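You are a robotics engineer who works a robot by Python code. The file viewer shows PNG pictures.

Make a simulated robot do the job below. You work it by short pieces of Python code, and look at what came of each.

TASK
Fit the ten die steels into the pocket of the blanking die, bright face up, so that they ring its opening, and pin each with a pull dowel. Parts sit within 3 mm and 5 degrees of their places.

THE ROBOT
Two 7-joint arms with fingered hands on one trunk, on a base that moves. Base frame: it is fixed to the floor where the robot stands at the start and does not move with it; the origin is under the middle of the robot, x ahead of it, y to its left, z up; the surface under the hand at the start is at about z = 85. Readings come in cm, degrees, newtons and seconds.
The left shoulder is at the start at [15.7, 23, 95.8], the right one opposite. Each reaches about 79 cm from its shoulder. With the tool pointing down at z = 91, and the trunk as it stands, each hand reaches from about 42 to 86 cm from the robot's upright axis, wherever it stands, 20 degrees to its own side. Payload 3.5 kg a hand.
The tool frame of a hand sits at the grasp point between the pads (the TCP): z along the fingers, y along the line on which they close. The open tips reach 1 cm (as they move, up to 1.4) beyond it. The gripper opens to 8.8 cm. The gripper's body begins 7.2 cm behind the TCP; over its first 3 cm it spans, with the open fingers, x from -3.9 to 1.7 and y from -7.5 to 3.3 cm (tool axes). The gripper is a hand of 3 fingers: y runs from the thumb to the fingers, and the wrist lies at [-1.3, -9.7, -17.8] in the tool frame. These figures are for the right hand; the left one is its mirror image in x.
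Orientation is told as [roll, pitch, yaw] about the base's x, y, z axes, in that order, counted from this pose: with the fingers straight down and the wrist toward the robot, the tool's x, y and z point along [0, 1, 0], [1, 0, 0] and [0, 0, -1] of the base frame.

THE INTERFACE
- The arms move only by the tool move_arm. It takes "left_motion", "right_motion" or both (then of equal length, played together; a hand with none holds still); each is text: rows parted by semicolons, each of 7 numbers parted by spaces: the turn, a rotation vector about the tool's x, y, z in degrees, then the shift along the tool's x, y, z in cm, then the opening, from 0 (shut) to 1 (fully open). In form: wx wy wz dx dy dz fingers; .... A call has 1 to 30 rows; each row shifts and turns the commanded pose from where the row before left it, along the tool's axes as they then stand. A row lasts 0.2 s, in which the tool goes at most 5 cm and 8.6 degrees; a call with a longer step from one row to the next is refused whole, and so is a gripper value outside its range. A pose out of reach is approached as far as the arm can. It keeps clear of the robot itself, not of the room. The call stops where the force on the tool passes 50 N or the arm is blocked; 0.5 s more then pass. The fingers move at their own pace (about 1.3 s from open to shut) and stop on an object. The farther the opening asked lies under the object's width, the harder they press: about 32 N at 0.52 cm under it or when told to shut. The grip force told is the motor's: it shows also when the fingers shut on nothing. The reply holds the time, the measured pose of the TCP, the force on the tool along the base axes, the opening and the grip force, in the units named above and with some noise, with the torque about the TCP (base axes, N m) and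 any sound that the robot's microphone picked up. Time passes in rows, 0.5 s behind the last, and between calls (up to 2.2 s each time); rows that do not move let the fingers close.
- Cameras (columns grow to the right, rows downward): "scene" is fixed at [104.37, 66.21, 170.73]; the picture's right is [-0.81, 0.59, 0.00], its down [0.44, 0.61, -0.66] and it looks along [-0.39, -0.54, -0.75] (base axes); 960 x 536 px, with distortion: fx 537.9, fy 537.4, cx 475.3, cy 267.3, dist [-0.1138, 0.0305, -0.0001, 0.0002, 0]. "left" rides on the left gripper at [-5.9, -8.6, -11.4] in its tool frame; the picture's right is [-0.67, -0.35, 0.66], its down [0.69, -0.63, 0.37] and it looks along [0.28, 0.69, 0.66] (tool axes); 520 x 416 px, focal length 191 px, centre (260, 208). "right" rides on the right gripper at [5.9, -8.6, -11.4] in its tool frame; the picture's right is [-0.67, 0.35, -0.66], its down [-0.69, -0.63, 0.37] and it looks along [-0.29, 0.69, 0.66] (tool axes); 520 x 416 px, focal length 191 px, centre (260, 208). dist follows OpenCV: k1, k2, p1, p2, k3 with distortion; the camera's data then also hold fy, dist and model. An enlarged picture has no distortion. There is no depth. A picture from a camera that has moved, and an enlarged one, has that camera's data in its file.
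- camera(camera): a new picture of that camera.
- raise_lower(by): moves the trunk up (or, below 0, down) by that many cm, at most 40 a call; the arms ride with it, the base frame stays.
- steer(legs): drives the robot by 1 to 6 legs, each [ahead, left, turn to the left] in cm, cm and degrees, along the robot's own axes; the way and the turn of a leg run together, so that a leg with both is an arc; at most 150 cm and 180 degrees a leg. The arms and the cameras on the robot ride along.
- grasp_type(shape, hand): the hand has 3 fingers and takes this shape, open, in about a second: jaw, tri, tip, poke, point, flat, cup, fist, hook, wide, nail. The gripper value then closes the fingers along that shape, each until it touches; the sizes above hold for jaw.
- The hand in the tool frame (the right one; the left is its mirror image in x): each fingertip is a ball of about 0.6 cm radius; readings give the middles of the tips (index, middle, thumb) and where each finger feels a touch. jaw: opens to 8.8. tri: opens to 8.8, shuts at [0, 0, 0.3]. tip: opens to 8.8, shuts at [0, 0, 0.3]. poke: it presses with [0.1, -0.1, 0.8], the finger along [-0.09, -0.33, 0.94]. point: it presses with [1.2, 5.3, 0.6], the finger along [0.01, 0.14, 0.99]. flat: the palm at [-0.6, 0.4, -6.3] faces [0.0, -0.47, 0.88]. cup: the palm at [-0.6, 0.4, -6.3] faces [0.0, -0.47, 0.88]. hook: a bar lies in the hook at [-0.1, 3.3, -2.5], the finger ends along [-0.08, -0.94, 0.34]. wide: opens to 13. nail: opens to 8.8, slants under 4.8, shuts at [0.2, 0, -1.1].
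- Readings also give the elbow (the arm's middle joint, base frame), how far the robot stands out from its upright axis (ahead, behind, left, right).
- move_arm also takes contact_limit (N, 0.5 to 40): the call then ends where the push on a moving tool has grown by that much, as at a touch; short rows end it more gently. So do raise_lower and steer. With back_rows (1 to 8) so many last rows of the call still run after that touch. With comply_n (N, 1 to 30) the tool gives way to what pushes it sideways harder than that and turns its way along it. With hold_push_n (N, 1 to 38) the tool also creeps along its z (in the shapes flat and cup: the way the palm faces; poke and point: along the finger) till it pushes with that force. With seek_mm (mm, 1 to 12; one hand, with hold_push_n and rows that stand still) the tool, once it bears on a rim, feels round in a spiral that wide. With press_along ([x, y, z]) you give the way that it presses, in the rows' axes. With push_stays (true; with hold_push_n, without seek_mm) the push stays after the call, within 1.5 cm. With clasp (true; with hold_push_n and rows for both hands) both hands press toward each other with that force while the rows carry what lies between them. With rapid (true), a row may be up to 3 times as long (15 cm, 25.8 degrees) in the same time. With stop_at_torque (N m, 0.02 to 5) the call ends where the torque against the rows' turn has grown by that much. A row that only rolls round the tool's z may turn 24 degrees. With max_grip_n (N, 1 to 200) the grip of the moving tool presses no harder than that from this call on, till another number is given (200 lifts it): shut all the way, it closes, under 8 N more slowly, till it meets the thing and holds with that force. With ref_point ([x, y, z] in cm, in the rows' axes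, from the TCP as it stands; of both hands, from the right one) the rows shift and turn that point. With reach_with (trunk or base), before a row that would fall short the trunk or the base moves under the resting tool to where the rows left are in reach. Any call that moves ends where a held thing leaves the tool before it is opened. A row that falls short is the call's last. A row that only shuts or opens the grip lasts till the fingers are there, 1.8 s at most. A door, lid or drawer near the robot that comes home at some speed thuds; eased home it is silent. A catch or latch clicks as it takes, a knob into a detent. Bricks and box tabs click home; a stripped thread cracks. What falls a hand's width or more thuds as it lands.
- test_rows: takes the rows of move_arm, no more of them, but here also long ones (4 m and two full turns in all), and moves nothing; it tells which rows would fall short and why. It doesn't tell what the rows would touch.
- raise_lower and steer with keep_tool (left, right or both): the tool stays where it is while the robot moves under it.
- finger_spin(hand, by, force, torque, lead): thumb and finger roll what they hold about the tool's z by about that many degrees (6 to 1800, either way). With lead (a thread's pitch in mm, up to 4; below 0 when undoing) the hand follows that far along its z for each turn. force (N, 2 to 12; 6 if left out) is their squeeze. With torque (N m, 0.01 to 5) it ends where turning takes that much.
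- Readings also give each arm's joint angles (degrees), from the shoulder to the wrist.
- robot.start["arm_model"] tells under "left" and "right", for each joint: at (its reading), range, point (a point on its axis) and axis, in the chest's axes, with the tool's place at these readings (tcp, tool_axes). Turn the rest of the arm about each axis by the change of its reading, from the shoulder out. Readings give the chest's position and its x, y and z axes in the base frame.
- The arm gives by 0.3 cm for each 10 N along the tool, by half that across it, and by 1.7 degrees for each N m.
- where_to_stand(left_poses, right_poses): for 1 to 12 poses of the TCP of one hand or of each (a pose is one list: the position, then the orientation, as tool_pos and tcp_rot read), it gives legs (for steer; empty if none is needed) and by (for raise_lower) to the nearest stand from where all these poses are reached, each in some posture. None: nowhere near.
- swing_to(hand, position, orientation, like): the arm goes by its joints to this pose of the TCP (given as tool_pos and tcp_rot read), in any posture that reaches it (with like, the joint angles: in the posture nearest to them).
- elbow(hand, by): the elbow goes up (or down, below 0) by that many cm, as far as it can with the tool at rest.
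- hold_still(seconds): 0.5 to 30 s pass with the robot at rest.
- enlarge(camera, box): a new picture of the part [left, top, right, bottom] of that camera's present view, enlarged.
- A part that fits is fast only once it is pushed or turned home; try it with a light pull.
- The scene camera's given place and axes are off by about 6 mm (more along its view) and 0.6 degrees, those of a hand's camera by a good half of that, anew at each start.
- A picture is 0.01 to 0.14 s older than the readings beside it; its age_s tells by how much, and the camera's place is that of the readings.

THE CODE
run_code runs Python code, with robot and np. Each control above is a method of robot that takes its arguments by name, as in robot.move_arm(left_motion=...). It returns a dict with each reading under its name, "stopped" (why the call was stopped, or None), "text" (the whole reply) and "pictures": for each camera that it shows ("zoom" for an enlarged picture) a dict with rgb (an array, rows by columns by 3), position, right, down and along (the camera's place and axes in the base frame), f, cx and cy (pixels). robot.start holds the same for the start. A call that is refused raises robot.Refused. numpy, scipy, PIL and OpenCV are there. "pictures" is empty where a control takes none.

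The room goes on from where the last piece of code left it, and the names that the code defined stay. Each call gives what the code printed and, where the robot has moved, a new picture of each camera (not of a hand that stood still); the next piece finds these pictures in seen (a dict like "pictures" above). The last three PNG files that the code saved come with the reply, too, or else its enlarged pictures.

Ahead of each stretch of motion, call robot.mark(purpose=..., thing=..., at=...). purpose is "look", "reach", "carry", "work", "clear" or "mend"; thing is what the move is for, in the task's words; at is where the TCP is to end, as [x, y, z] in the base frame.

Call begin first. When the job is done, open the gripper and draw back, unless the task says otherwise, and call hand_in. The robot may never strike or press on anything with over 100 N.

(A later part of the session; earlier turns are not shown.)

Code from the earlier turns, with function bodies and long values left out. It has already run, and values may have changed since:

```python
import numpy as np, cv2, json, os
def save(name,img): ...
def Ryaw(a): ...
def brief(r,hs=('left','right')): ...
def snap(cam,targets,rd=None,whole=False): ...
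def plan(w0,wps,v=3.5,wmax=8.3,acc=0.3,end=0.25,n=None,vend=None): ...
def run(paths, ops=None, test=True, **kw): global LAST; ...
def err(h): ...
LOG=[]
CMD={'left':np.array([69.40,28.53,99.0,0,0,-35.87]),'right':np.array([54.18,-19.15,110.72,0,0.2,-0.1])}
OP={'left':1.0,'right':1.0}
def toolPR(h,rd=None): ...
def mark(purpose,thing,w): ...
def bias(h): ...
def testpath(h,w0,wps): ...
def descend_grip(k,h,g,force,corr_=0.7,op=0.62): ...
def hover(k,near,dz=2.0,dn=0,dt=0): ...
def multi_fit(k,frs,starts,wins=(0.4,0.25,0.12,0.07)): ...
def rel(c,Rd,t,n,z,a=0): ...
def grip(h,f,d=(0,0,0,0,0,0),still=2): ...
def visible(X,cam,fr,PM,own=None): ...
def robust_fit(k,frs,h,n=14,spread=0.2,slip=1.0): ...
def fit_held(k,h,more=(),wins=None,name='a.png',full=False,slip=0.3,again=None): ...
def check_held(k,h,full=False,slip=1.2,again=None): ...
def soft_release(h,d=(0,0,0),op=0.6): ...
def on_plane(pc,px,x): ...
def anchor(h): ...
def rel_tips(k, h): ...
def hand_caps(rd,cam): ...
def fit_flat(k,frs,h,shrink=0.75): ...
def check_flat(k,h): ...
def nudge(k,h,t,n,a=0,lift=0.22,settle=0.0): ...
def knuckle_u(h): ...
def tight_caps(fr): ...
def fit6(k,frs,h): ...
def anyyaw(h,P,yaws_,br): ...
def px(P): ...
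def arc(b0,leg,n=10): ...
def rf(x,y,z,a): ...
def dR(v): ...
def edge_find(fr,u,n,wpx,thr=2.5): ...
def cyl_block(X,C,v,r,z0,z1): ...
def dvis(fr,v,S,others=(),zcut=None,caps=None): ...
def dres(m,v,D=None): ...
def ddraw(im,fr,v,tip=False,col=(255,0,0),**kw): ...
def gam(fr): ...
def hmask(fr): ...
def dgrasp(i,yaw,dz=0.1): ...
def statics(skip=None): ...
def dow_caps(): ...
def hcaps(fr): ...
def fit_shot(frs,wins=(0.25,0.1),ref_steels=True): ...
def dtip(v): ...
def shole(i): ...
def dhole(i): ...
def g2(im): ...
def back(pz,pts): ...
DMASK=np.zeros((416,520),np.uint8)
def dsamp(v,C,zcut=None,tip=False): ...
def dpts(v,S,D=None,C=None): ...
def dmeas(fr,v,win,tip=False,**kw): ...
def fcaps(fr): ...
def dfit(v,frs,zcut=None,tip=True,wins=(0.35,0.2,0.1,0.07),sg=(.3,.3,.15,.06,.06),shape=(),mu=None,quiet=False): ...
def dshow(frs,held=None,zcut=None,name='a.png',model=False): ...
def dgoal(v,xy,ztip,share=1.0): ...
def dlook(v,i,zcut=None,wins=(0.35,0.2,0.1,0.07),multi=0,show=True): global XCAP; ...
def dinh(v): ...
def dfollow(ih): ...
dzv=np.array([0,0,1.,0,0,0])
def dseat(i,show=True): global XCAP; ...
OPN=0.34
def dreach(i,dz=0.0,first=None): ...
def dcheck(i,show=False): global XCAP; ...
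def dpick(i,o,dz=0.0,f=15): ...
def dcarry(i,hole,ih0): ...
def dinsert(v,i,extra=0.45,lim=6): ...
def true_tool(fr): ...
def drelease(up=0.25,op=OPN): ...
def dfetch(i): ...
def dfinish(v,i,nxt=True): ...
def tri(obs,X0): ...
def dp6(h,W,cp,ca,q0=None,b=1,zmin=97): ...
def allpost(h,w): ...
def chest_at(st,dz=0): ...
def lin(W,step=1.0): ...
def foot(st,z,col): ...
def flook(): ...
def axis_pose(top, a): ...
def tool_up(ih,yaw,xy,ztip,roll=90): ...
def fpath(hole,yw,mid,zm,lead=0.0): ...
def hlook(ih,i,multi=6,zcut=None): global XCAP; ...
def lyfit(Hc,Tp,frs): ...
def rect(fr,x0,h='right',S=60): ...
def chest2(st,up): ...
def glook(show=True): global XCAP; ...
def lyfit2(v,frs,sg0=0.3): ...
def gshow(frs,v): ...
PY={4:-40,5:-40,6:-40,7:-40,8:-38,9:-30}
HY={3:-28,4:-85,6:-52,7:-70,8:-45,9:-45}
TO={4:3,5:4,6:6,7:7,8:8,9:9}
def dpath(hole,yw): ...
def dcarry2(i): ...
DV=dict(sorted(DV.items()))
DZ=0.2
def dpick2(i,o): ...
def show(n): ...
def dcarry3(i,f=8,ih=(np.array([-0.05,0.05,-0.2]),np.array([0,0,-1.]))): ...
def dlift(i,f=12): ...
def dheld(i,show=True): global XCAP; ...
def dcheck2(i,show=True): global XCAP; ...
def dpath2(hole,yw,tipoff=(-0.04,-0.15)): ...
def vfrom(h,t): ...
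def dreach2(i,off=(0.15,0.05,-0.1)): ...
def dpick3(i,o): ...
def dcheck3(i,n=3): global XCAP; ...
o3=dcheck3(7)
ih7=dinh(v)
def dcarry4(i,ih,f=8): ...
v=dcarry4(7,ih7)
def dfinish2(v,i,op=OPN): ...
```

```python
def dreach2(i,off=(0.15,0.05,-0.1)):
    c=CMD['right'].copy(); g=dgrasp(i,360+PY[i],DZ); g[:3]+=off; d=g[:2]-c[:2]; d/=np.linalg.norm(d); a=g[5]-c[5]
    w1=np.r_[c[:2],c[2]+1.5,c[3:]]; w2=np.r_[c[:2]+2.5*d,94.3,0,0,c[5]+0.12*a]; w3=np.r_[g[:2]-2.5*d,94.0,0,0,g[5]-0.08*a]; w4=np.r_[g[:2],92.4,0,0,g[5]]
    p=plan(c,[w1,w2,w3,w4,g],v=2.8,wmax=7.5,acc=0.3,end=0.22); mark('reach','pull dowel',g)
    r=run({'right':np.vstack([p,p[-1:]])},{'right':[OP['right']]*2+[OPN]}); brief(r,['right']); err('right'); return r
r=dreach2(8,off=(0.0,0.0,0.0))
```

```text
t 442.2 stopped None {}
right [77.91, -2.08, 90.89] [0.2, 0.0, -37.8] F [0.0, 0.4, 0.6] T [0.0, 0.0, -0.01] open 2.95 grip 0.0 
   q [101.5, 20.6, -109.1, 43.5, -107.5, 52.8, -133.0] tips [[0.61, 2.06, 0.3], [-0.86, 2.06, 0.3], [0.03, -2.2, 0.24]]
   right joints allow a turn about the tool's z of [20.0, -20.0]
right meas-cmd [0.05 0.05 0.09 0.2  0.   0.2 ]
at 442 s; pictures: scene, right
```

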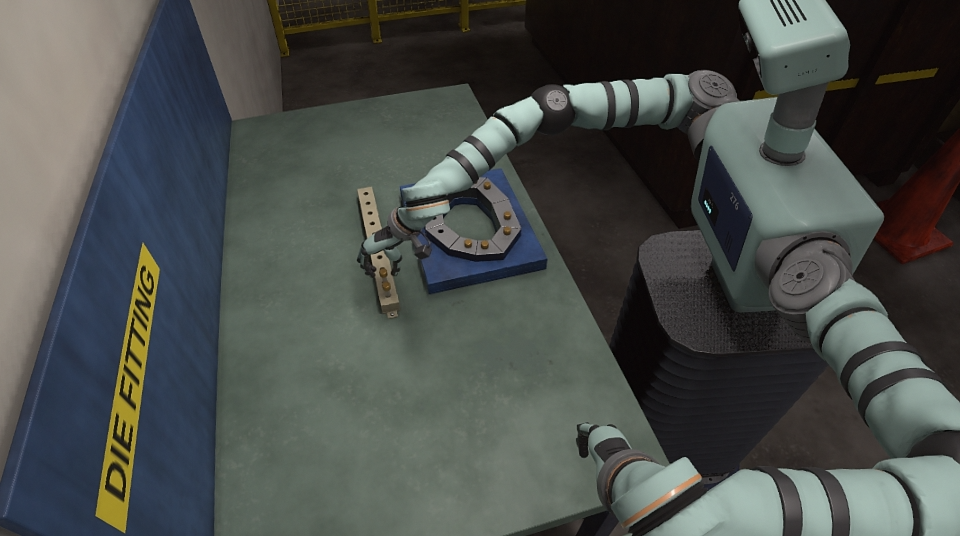

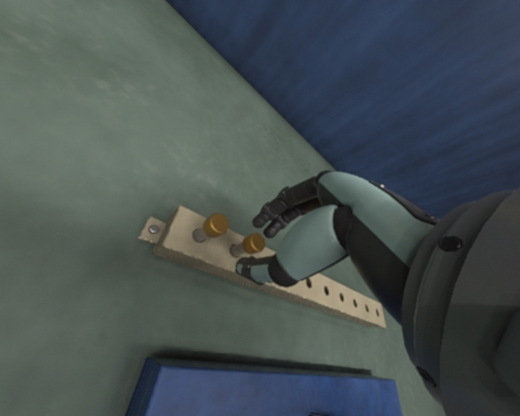

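```python
o3=dcheck3(8,2); o,v=dcheck2(8); print(toolPR('right')[0],CMD['right'])
```

```text
shot (131, 0.549744359104555) head in tool [ 0.02 -0.02 -0.17] P [77.84 -2.09 90.83]
shot (130, 0.564682832274863) head in tool [ 0.02 -0.02 -0.17] P [77.84 -2.09 90.83]
shot (63, 0.45961621060465085)
dowel fit n [(34, 34), (32, 32)] score 56 res 0.47 sd [0.01 0.02 0.01] [0.51 0.19] []
head moved [-0.   -0.02 -0.02] tilt [-0.84  0.35] head in tool [-0.01  0.04 -0.08] true-meas [-0.1   0.04  0.01]
[77.91 -2.08 90.89] [ 77.86  -2.13  90.8    0.     0.   322.  ]
at 442 s; pictures: a.png
```

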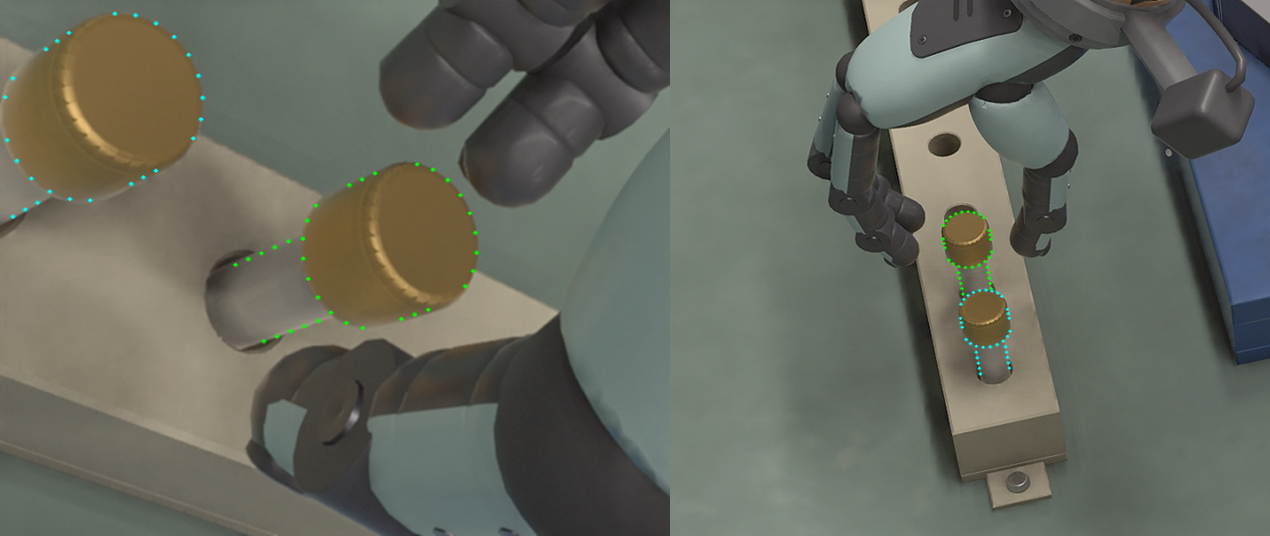

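```python
v=dpick3(8,o3)
```

```text
shift [0. 0. 0.]
t 443.9 stopped None {}
right [77.91, -2.09, 90.87] [0.2, 0.0, -37.9] F [0.6, 0.0, 0.2] T [0.01, 0.01, 0.02] open 0.93 grip 7.2 
   q [101.5, 20.6, -109.1, 43.5, -107.5, 52.8, -133.0] tips [[0.48, 1.05, 0.26], [-0.93, 0.51, 0.15], [0.1, -1.16, 0.27]]
   left_mean force [-0.12, -0.06, 0.06]
   right_mean force [0.04, 0.11, 0.11]
   right_touch [[0.36, 0.72, 0.24], [-0.37, 0.22, 0.36], [-0.01, -0.79, 0.16]]
   right joints allow a turn about the tool's z of [20.0, -20.0]
even True
t 445.4 stopped None {}
right [77.72, -2.26, 93.91] [0.2, 0.0, -37.8] F [-0.2, 0.3, 0.1] T [0.0, 0.02, -0.01] open 0.71 grip 8.0 
   q [104.8, 22.9, -108.8, 46.5, -106.7, 55.2, -134.2] tips [[0.6, 1.12, 0.37], [-0.92, 0.47, 0.17], [-0.06, -1.15, 0.13]]
   right_touch [[0.53, 0.77, 0.41], [-0.42, 0.32, 0.26], [0.03, -0.78, 0.24]]
   right joints allow a turn about the tool's z of [20.0, -20.0]
(47, 0.45747956202102813)
[70, 70, 70, 70, 70]
in hand head [0.2  0.16 0.06] tip [-0.23 -0.04  5.76] tilt [-2.01  4.04]
at 445 s; pictures: scene, right, a.png
```

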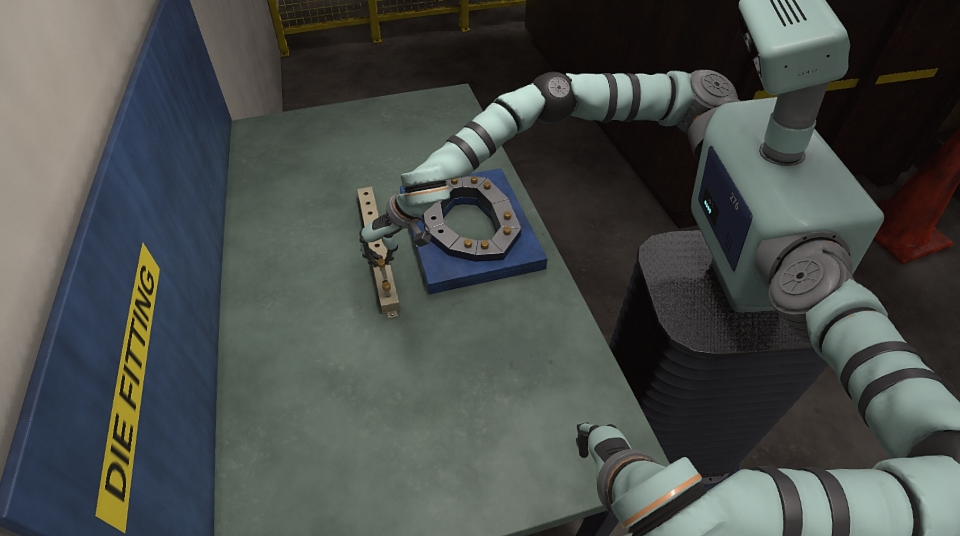

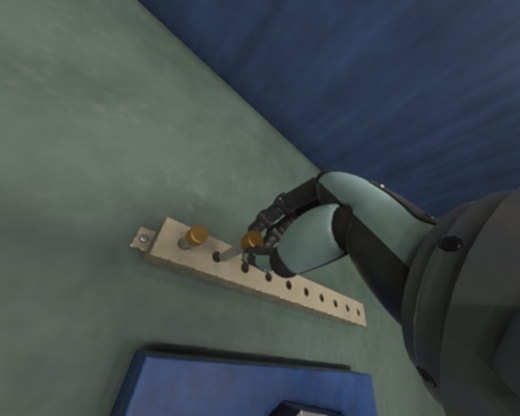

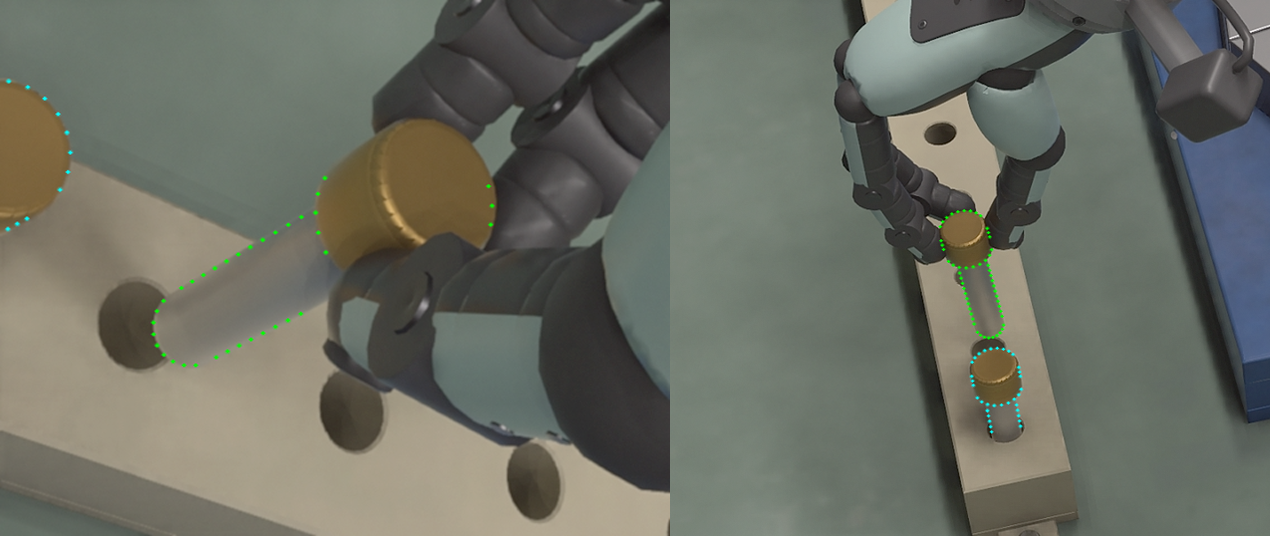

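```python
v_a=v.copy(); v=dheld(8,show=False); print(v-v_a)
rr=snap('right',[(v[:3]-[0,0,0.5],3.5)]); sc=snap('scene',[(v[:3]-[0,0,0.5],3)])
a=gam(sc[0]); h_,w_=a.shape[:2]; a=cv2.resize(a[h_//2-100:h_//2+100,w_//2-125:w_//2+125],(750,600),interpolation=cv2.INTER_CUBIC)
save('a.png',np.hstack([cv2.resize(gam(rr[0]),(750,600),interpolation=cv2.INTER_CUBIC),a]))
print(robot.camera(camera='right').keys())
```

```text
(47, 0.51035411521681)
[71, 71, 71, 71, 71]
in hand head [0.2  0.15 0.05] tip [-0.23 -0.04  5.75] tilt [-2.04  4.01]
[-0.  0.  0. -0. -0.]
dict_keys(['stopped', 'text', 'taken', 'pictures'])
at 445 s; pictures: a.png
```

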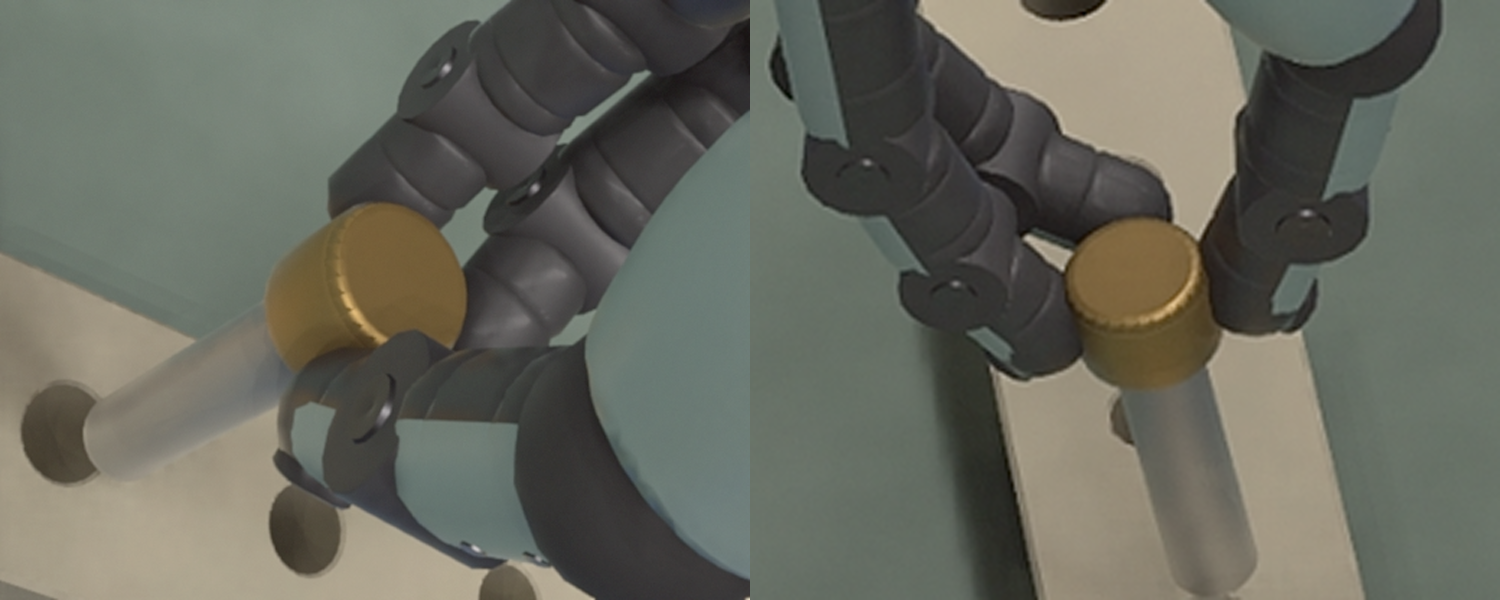

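```python
mark('look','pull dowel',CMD['right'])
v_a=v.copy(); r=robot.hold_still(seconds=1.0); LAST=r; LOG.append(r['text']); brief(r,['right'])
v=dheld(8,show=False); print(v-v_a)
```

```text
t 446.4 stopped None {}
right [77.72, -2.25, 93.88] [0.2, 0.0, -37.8] F [0.0, -0.1, -0.7] T [0.01, -0.01, -0.02] open 0.63 grip 7.9 
   q [104.8, 22.9, -108.8, 46.5, -106.7, 55.3, -134.2] tips [[0.6, 1.12, 0.37], [-0.92, 0.47, 0.17], [-0.01, -1.21, 0.16]]
   left_mean force [0.43, -0.07, -0.07]
   right_mean force [-0.2, 0.08, -0.46]
   right_touch [[0.53, 0.85, 0.34], [-0.33, 0.39, 0.3], [0.09, -0.7, 0.26]]
(47, 0.4899949093061169)
[71, 70, 70, 70, 52]
in hand head [0.25 0.17 0.06] tip [-0.06 -0.08  5.76] tilt [-0.75  3.71]
[ 0.04  0.03 -0.04  0.02 -0.01]
at 446 s; pictures: scene, 1190_zoom.png, 1191_zoom.png, 1193_zoom.png
```

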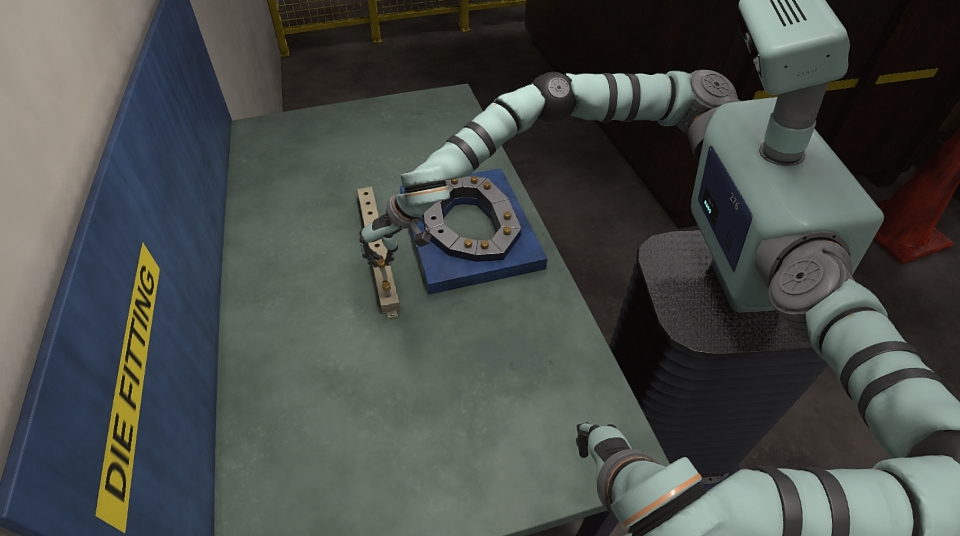

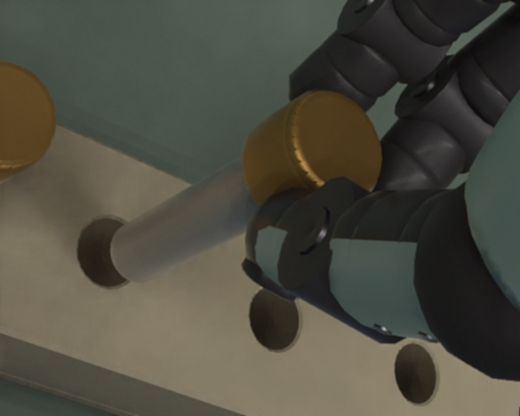

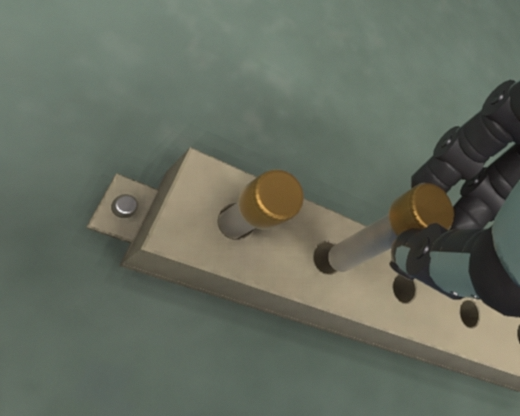

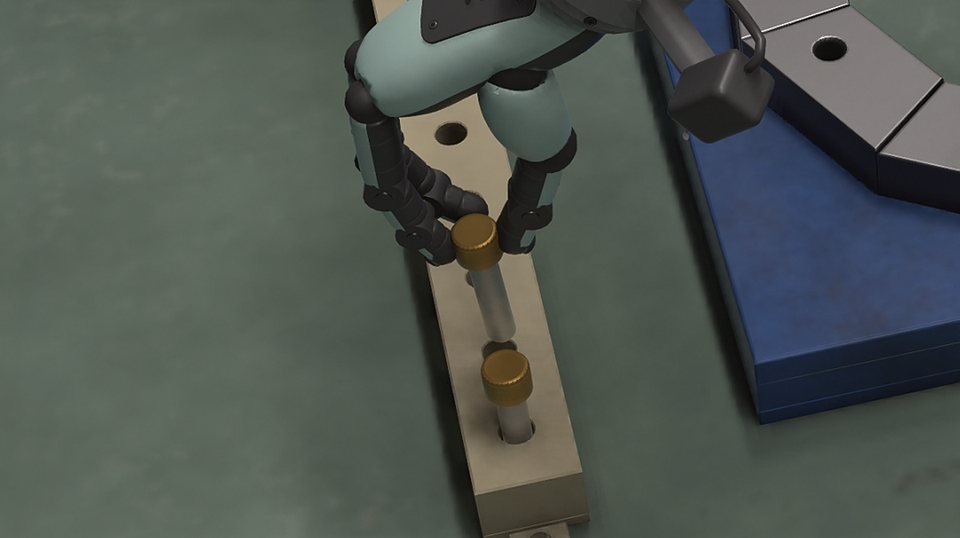

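```python
d8=np.array([77.84,-2.06,91.0,0,0]); print('tip off rack hole',dtip(v)-d8[:3])
c=CMD['right'].copy(); vp=v.copy()
tipc=Ryaw(c[5])@np.array([0.08,0,0])   # creep expected on the way
g1=dgoal(v,d8[:2]-tipc[:2],87.6,share=0); g2=g1.copy(); g2[2]-=0.9; g3=g1.copy(); g3[2]-=2.05
gg=dgrasp.__call__ if False else None
print(c,g1,g3)
p=plan(c,[g1,g2,g3],v=0.7,wmax=1.5,acc=0.5,end=0.4); print(len(p))
mark('mend','pull dowel',g3)
r=run({'right':p},test=False,contact_limit=6); brief(r,['right'])
if not r['stopped'] or r['right_tool_pos'][2]<92.3:
    HOFF=np.array([-0.03,-0.08,0]); DV[8]=d8; DV={k:DV[k] for k in sorted(DV)}
    c=CMD['right'].copy(); g=dgrasp(8,c[5],0.27); g[:3]-=[0.0,0.0,0.03]; print(g)
    r=run({'right':np.array([c,c,c,0.5*(c+g),g,g])},{'right':0.28},test=False); brief(r,['right']); err('right')
```

```text
tip off rack hole [-0.22  0.02 -2.75]
[ 77.86  -2.13  93.8    0.     0.   322.  ] [ 78.03  -2.21  93.14   0.     0.   322.  ] [ 78.03  -2.21  91.09   0.     0.   322.  ]
7
t 448.1 stopped None {}
right [77.94, -2.3, 91.22] [0.1, 0.0, -37.8] F [0.4, 0.1, -0.5] T [-0.01, 0.0, 0.0] open 0.6 grip 8.3 
   q [101.8, 20.5, -109.0, 43.1, -107.1, 53.2, -133.8] tips [[0.6, 1.12, 0.37], [-0.82, 0.42, 0.34], [-0.01, -1.21, 0.16]]
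   right_touch [[0.47, 0.78, 0.41], [-0.41, 0.33, 0.32], [0.15, -0.84, 0.27]]
   right joints allow a turn about the tool's z of [20.0, -20.0]
[ 77.92  -2.09  90.7    0.     0.   322.  ]
t 450.4 stopped None {}
right [77.88, -1.96, 90.86] [0.1, 0.0, -37.8] F [-0.2, -0.9, 0.5] T [-0.03, 0.0, 0.0] open 2.37 grip 0.0 
   q [101.7, 20.7, -109.3, 44.1, -107.7, 52.9, -132.5] tips [[0.61, 1.78, 0.3], [-0.86, 1.75, 0.28], [0.02, -1.85, 0.29]]
   right joints allow a turn about the tool's z of [20.0, -20.0]
right meas-cmd [-0.04  0.13  0.16  0.1   0.    0.2 ]
at 450 s; pictures: scene, right
```

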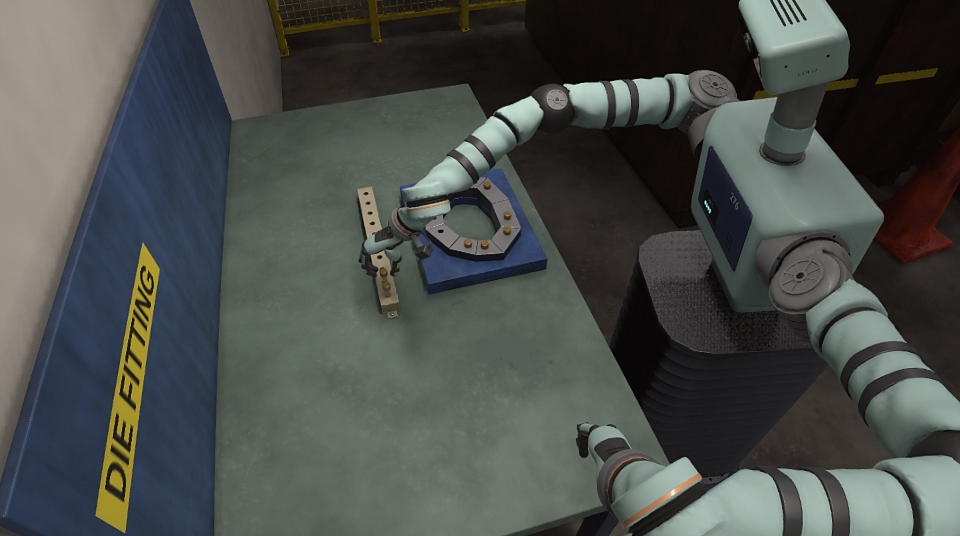

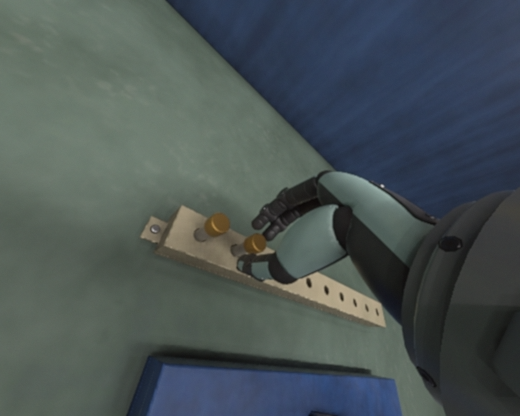

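```python
o,v=dcheck2(8); o3=dcheck3(8,1); print(toolPR('right')[0],CMD['right'])
```

```text
shot (63, 0.4461489570741097)
dowel fit n [(33, 34), (32, 32)] score 53 res 0.52 sd [0.01 0.02 0.02] [0.6  0.22] []
head moved [-0.07 -0.08 -0.02] tilt [-0.32  0.07] head in tool [-0.16  0.13 -0.05] true-meas [-0.11  0.02  0.07]
shot (128, 1.068681180586323) head in tool [-0.02 -0.06 -0.3 ] P [77.9  -2.08 90.7 ]
[77.88 -1.96 90.86] [ 77.92  -2.09  90.7    0.     0.   322.  ]
at 450 s; pictures: a.png
```

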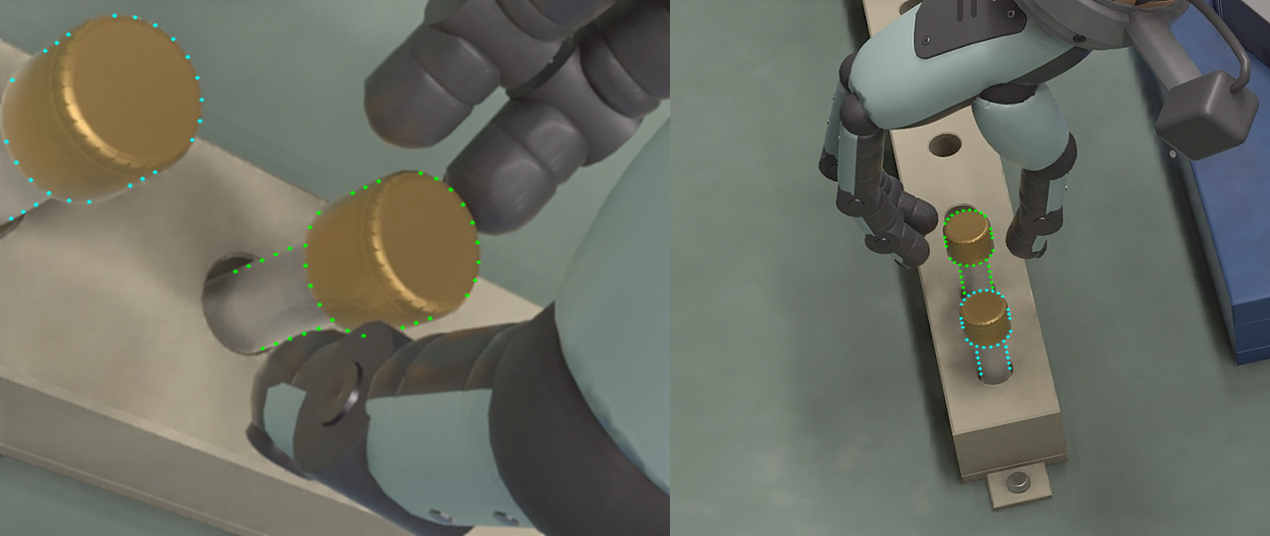

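```python
DZ=0.27; HOFF=np.array([-0.04,-0.04,0])
def dpick3(i,o):
    d=Ryaw(CMD['right'][5])@(o-HOFF-[0,0,-DZ]); d=np.r_[d,0,0,0] if np.linalg.norm(d)>0.07 else np.zeros(6); print('shift',d[:3])
    mark('reach','pull dowel',CMD['right']+d)
    r=grip('right',12,d); brief(r,['right']); t=r['right_fingertips']
    ok=r['right_opening']>0.4 and all(x is not None for x in r['right_touch']) and -0.45<t[1][1]-t[0][1]<0.15; print('even',ok)
    if not ok: return None
    if not dlift(i): print('lift?'); return None
    DV.pop(i); return dheld(i)
v=dpick3(8,np.array([-0.1,0.04,-0.19]))
```

```text
shift [ 0.03 -0.1  -0.08]
t 451.8 stopped None {}
right [77.99, -2.14, 90.7] [0.1, 0.0, -37.8] F [-0.8, 1.1, -0.3] T [0.02, 0.01, -0.01] open 0.91 grip 12.4 
   q [101.4, 20.4, -109.1, 43.0, -107.3, 52.8, -133.4] tips [[0.46, 1.3, 0.31], [-0.85, 0.83, 0.23], [0.05, -1.0, 0.17]]
   left_mean force [-0.13, -0.06, 0.15]
   right_mean force [-0.5, 0.37, 0.45]
   right_touch [[0.32, 1.0, 0.25], [-0.53, 0.59, 0.26], [0.05, -0.62, 0.29]]
   right joints allow a turn about the tool's z of [20.0, -20.0]
even False
at 452 s; pictures: scene, right
```

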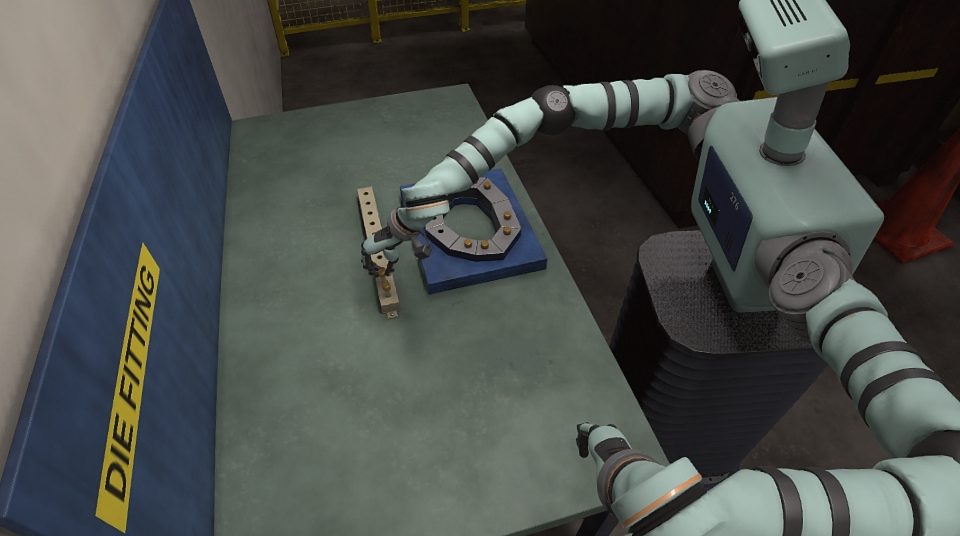

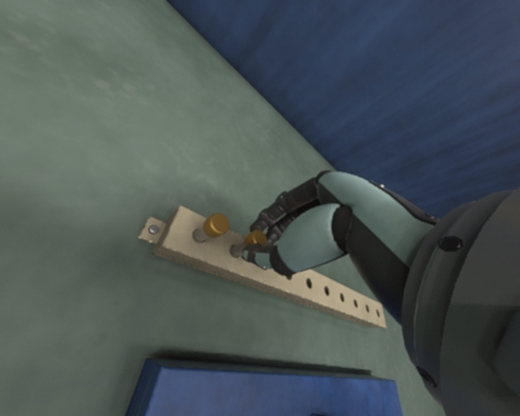

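```python
v0=DV.pop(8); XCAP=[(v0[:3],dtip(v0),0.9)]
rr=snap('right',[(v0[:3]-[0,0,1.5],6),(DV[9][:3]-[0,0,1.5],13)]); sc=snap('scene',[(v0[:3]-[0,0,2],6)])
for fr in rr: fr['dmask']=DMASK; fr['mask']=cv2.dilate(DMASK,np.ones((7,7),np.uint8))
print(fit_shot(rr))
vv=v0+np.r_[Ryaw(322)@[0.0,0.25,0],0,0]
v=dfit(vv,[rr[0],sc[0]],zcut=87.4,tip=False,sg=(.3,.3,.05,.06,.06))
P,R=true_tool(rr[0]); print('head in tool',R.T@(v[:3]-P),'tip',R.T@(dtip(v)-P),'tilt',np.degrees(v[3:]),v[:3],dtip(v))
dshow([rr[0],sc[0]],v,zcut=87.4); DV[8]=v0; DV={k:DV[k] for k in sorted(DV)}
```

```text
(62, 0.5016631571713442)
dowel fit n [(16, 16), (29, 31)] score 40 res 0.25 sd [0.01 0.03 0.03] [0.69 0.26] []
head in tool [ 0.08  0.29 -0.28] tip [-0.13 -0.1   5.42] tilt [0.83 4.31] [78.16 -2.22 91.08] [77.73 -2.14 85.37]
at 452 s; pictures: a.png
```

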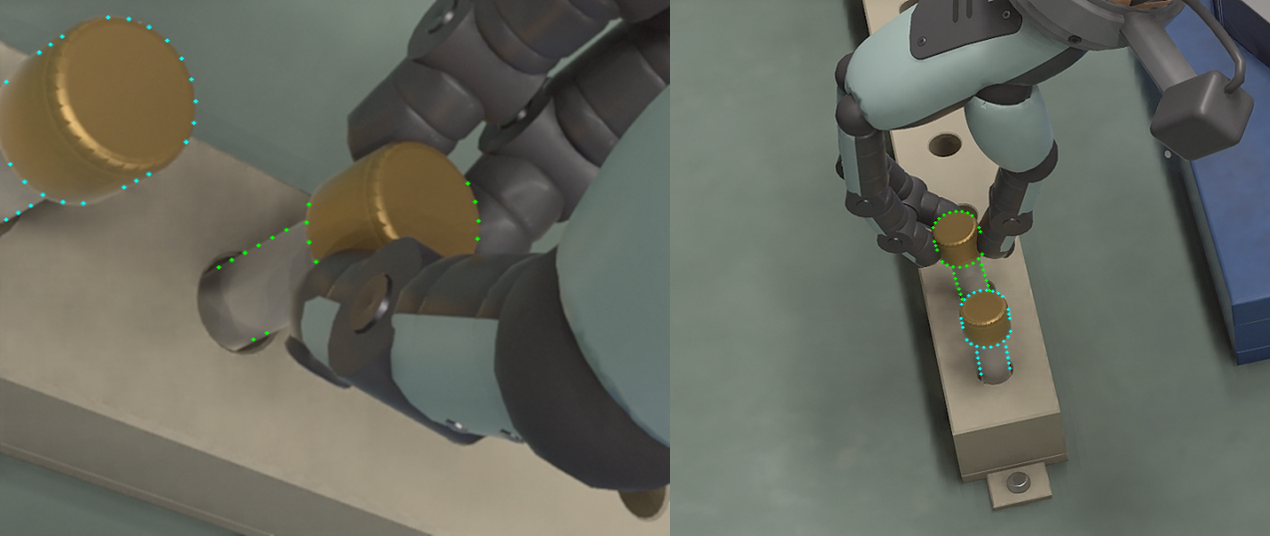

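```python
def dlift2(i,ax,f=12):
    c=CMD['right'].copy(); hole=TO[i]; mark('carry','pull dowel',np.r_[shole(hole)[:2],91.5])
    p=np.array([c+z*np.r_[ax,0,0,0] for z in (0,0.3,0.8,1.5,2.3,3.0)])
    r=run({'right':p},test=False,max_grip_n=f); brief(r,['right']); return r
ax=v[:3]-dtip(v); ax/=ax[2]; ax[:2]*=0.8; print(ax)
r=dlift2(8,ax); DV.pop(8); v=dheld(8)
```

```text
[ 0.06 -0.01  1.  ]
t 453.2 stopped None {}
right [78.02, -2.31, 93.71] [0.2, 0.0, -37.8] F [0.2, 0.2, -0.2] T [0.0, 0.01, 0.02] open 0.91 grip 11.5 
   q [104.3, 21.9, -108.5, 44.4, -106.0, 55.3, -135.7] tips [[0.46, 1.3, 0.31], [-0.85, 0.83, 0.23], [0.05, -1.0, 0.17]]
   right_touch [[0.42, 1.02, 0.27], [-0.67, 0.65, 0.36], [0.1, -0.61, 0.28]]
   right joints allow a turn about the tool's z of [20.0, -20.0]
(47, 0.44837742225526306)
[71, 70, 70, 70, 70]
in hand head [-0.02  0.39 -0.03] tip [-0.09 -0.07  5.67] tilt [2.36 3.95]
at 453 s; pictures: scene, right, a.png
```

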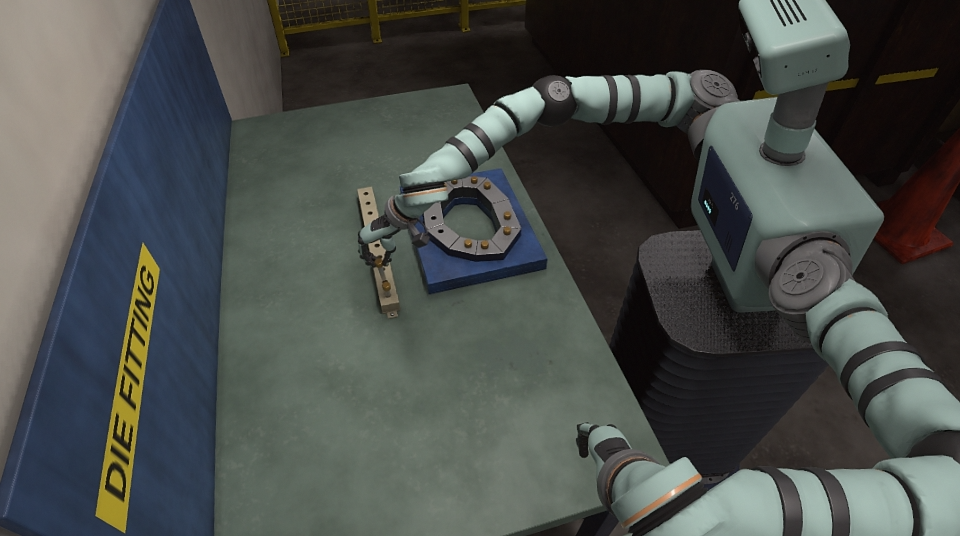

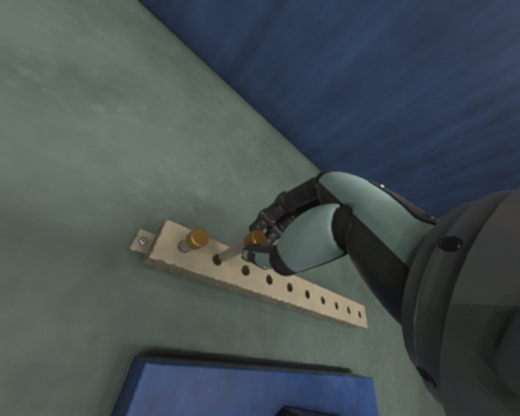

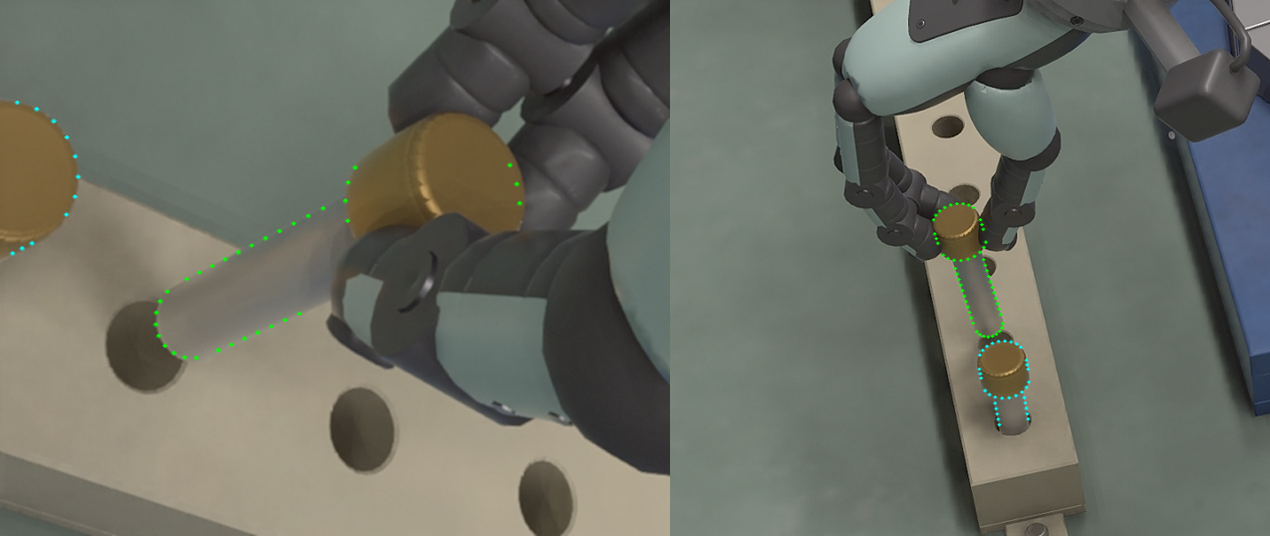

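```python
ih8=(np.array([0.03,0.32,-0.16]),np.array([0.02,0.075,-1.0])); v=dcarry4(8,ih8)
```

```text
t 456.8 stopped None {}
right [62.02, -5.52, 97.3] [0.2, 0.3, -45.0] F [0.3, 0.3, 0.7] T [0.0, 0.01, 0.01] open 0.78 grip 8.1 
   q [117.6, 54.0, -118.1, 98.4, -125.7, 59.4, -103.6] tips [[0.51, 1.15, 0.26], [-0.98, 0.85, 0.33], [-0.08, -1.01, 0.33]]
   right_touch [[0.33, 0.88, 0.3], [-0.59, 0.62, 0.31], [0.0, -0.57, 0.33]]
   right joints allow a turn about the tool's z of [110.0, -40.0]
right meas-cmd [-0.11 -0.03  0.2   0.2   0.3   0.  ]
[75, 75, 75, 75, 75]
dowel fit n [(34, 34), (52, 55)] score 75 res 0.23 sd [0.01 0.01 0.01] [0.14 0.13] []
shot (692, 0.5120327270316252) tool true-meas [-0.05 -0.   -0.08] in hand: head [ 0.04  0.22 -0.24] tip [-0.13 -0.07  5.47]
tilt [1.2  3.33] tip off steel hole [-0.09  0.    1.48] off die hole [-0.2  -0.05] head off [ 0.24 -0.12] gap under head 6.03
by earlier in-hand [-0.04  0.07  1.48]
at 457 s; pictures: scene, right, a.png
```

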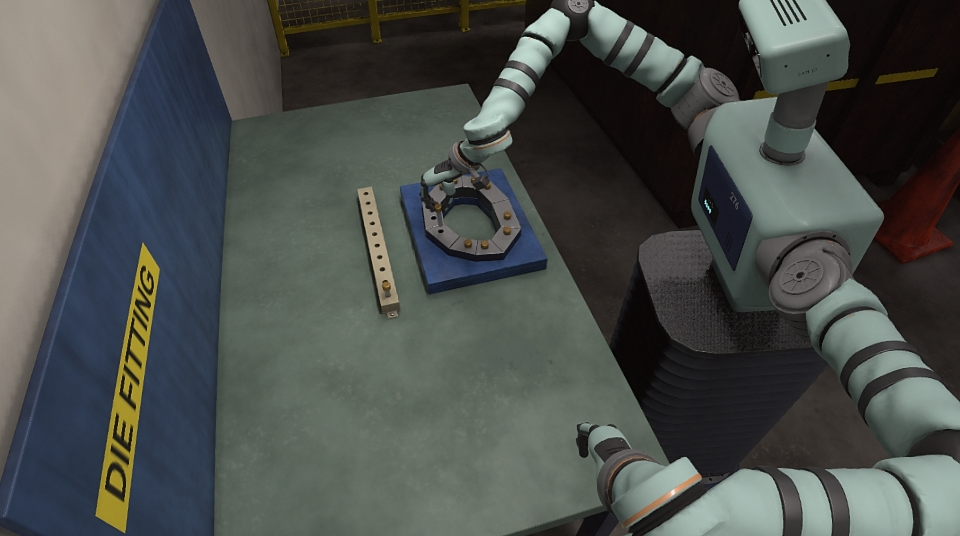

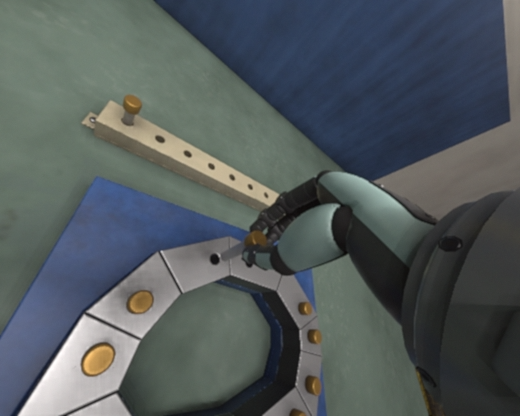

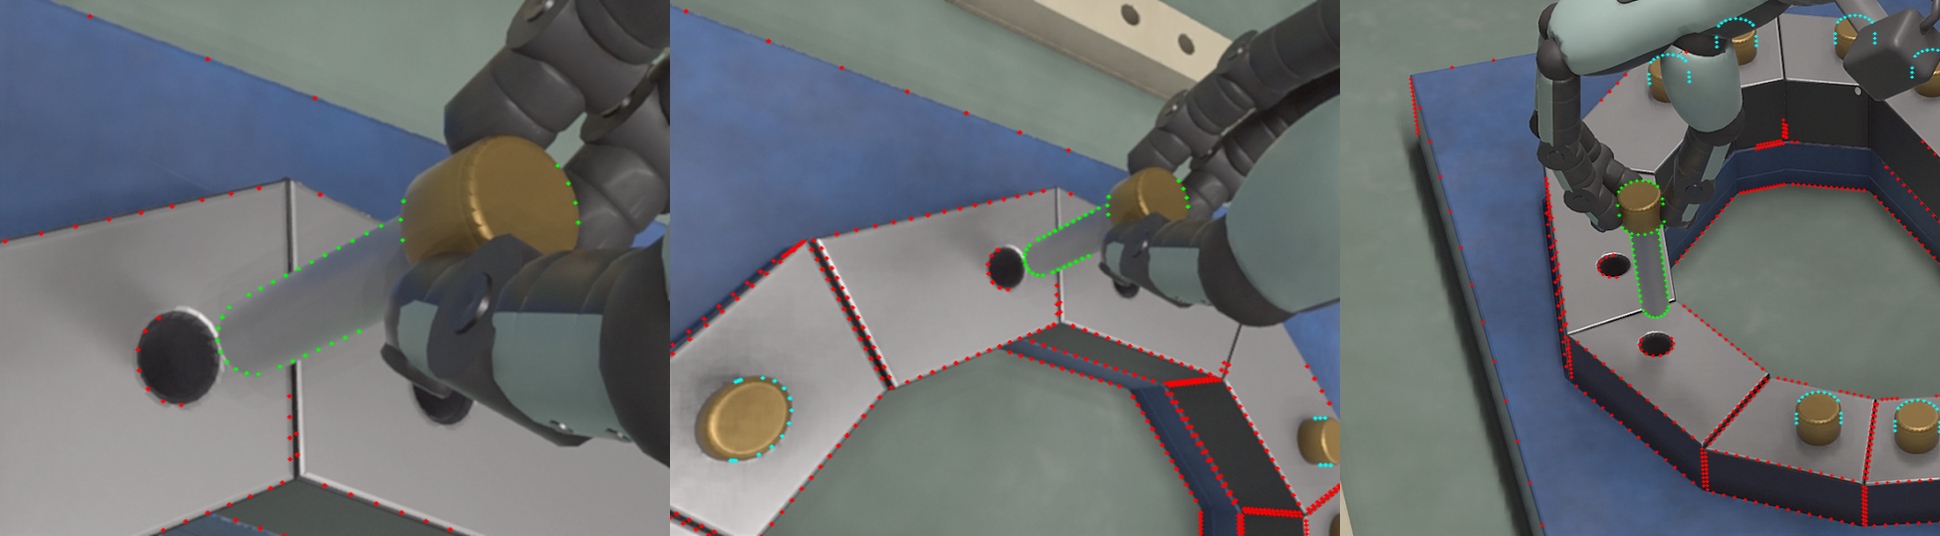

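```python
def dfinish2(v,i,op=OPN,extra=0.0):
    gap,r=dinsert(v,i,extra=extra,lim=6)
    if gap>0.55: print('not home'); return False
    r=drelease(0.4,op); b=bias('right'); print('bias',b); CMD['right']+=0.8*b
    dseat(i); return True
dfinish2(v,8,extra=-0.1)
```

```text
t 460.6 stopped None {}
right [61.9, -5.47, 91.51] [1.5, -3.1, -45.0] F [-1.0, 0.5, 2.7] T [0.04, 0.09, 0.03] open 0.82 grip 8.0 
   q [110.2, 51.6, -118.8, 99.3, -140.4, 57.4, -90.0] tips [[0.51, 1.15, 0.26], [-1.01, 0.85, 0.33], [-0.03, -0.98, 0.24]]
   left_mean force [-0.03, -0.12, 0.0]
   right_mean force [-1.19, 0.05, 2.34]
   right_touch [[0.41, 0.84, 0.3], [-0.61, 0.6, 0.4], [0.16, -0.78, 0.48]]
   right joints allow a turn about the tool's z of [120.0, -40.0]
right meas-cmd [-0.12 -0.15  0.3  -0.    0.1   0.04]
gap under head by the arm 0.20
t 461.5 stopped None {}
right [62.05, -5.39, 91.65] [1.5, -3.1, -45.0] F [-0.3, 0.1, -0.7] T [-0.04, -0.03, 0.02] open 1.31 grip 0.1 
   q [110.6, 51.7, -118.8, 99.5, -140.2, 57.7, -90.2] tips [[0.54, 1.57, 0.42], [-0.97, 1.19, 0.38], [-0.11, -1.42, 0.29]]
   right joints allow a turn about the tool's z of [120.0, -40.0]
bias [ 0.03 -0.07  0.04 -0.    0.1   0.04]
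dowel fit n [(24, 24), (24, 24)] score 41 res 0.48 sd [0.01 0.01 0.01] [0.29 0.29] []
dowel 8 head off steel hole [ 0.15 -0.  ] off die hole [ 0.04 -0.06] gap under head 0.05
at 462 s; pictures: scene, right, a.png
```

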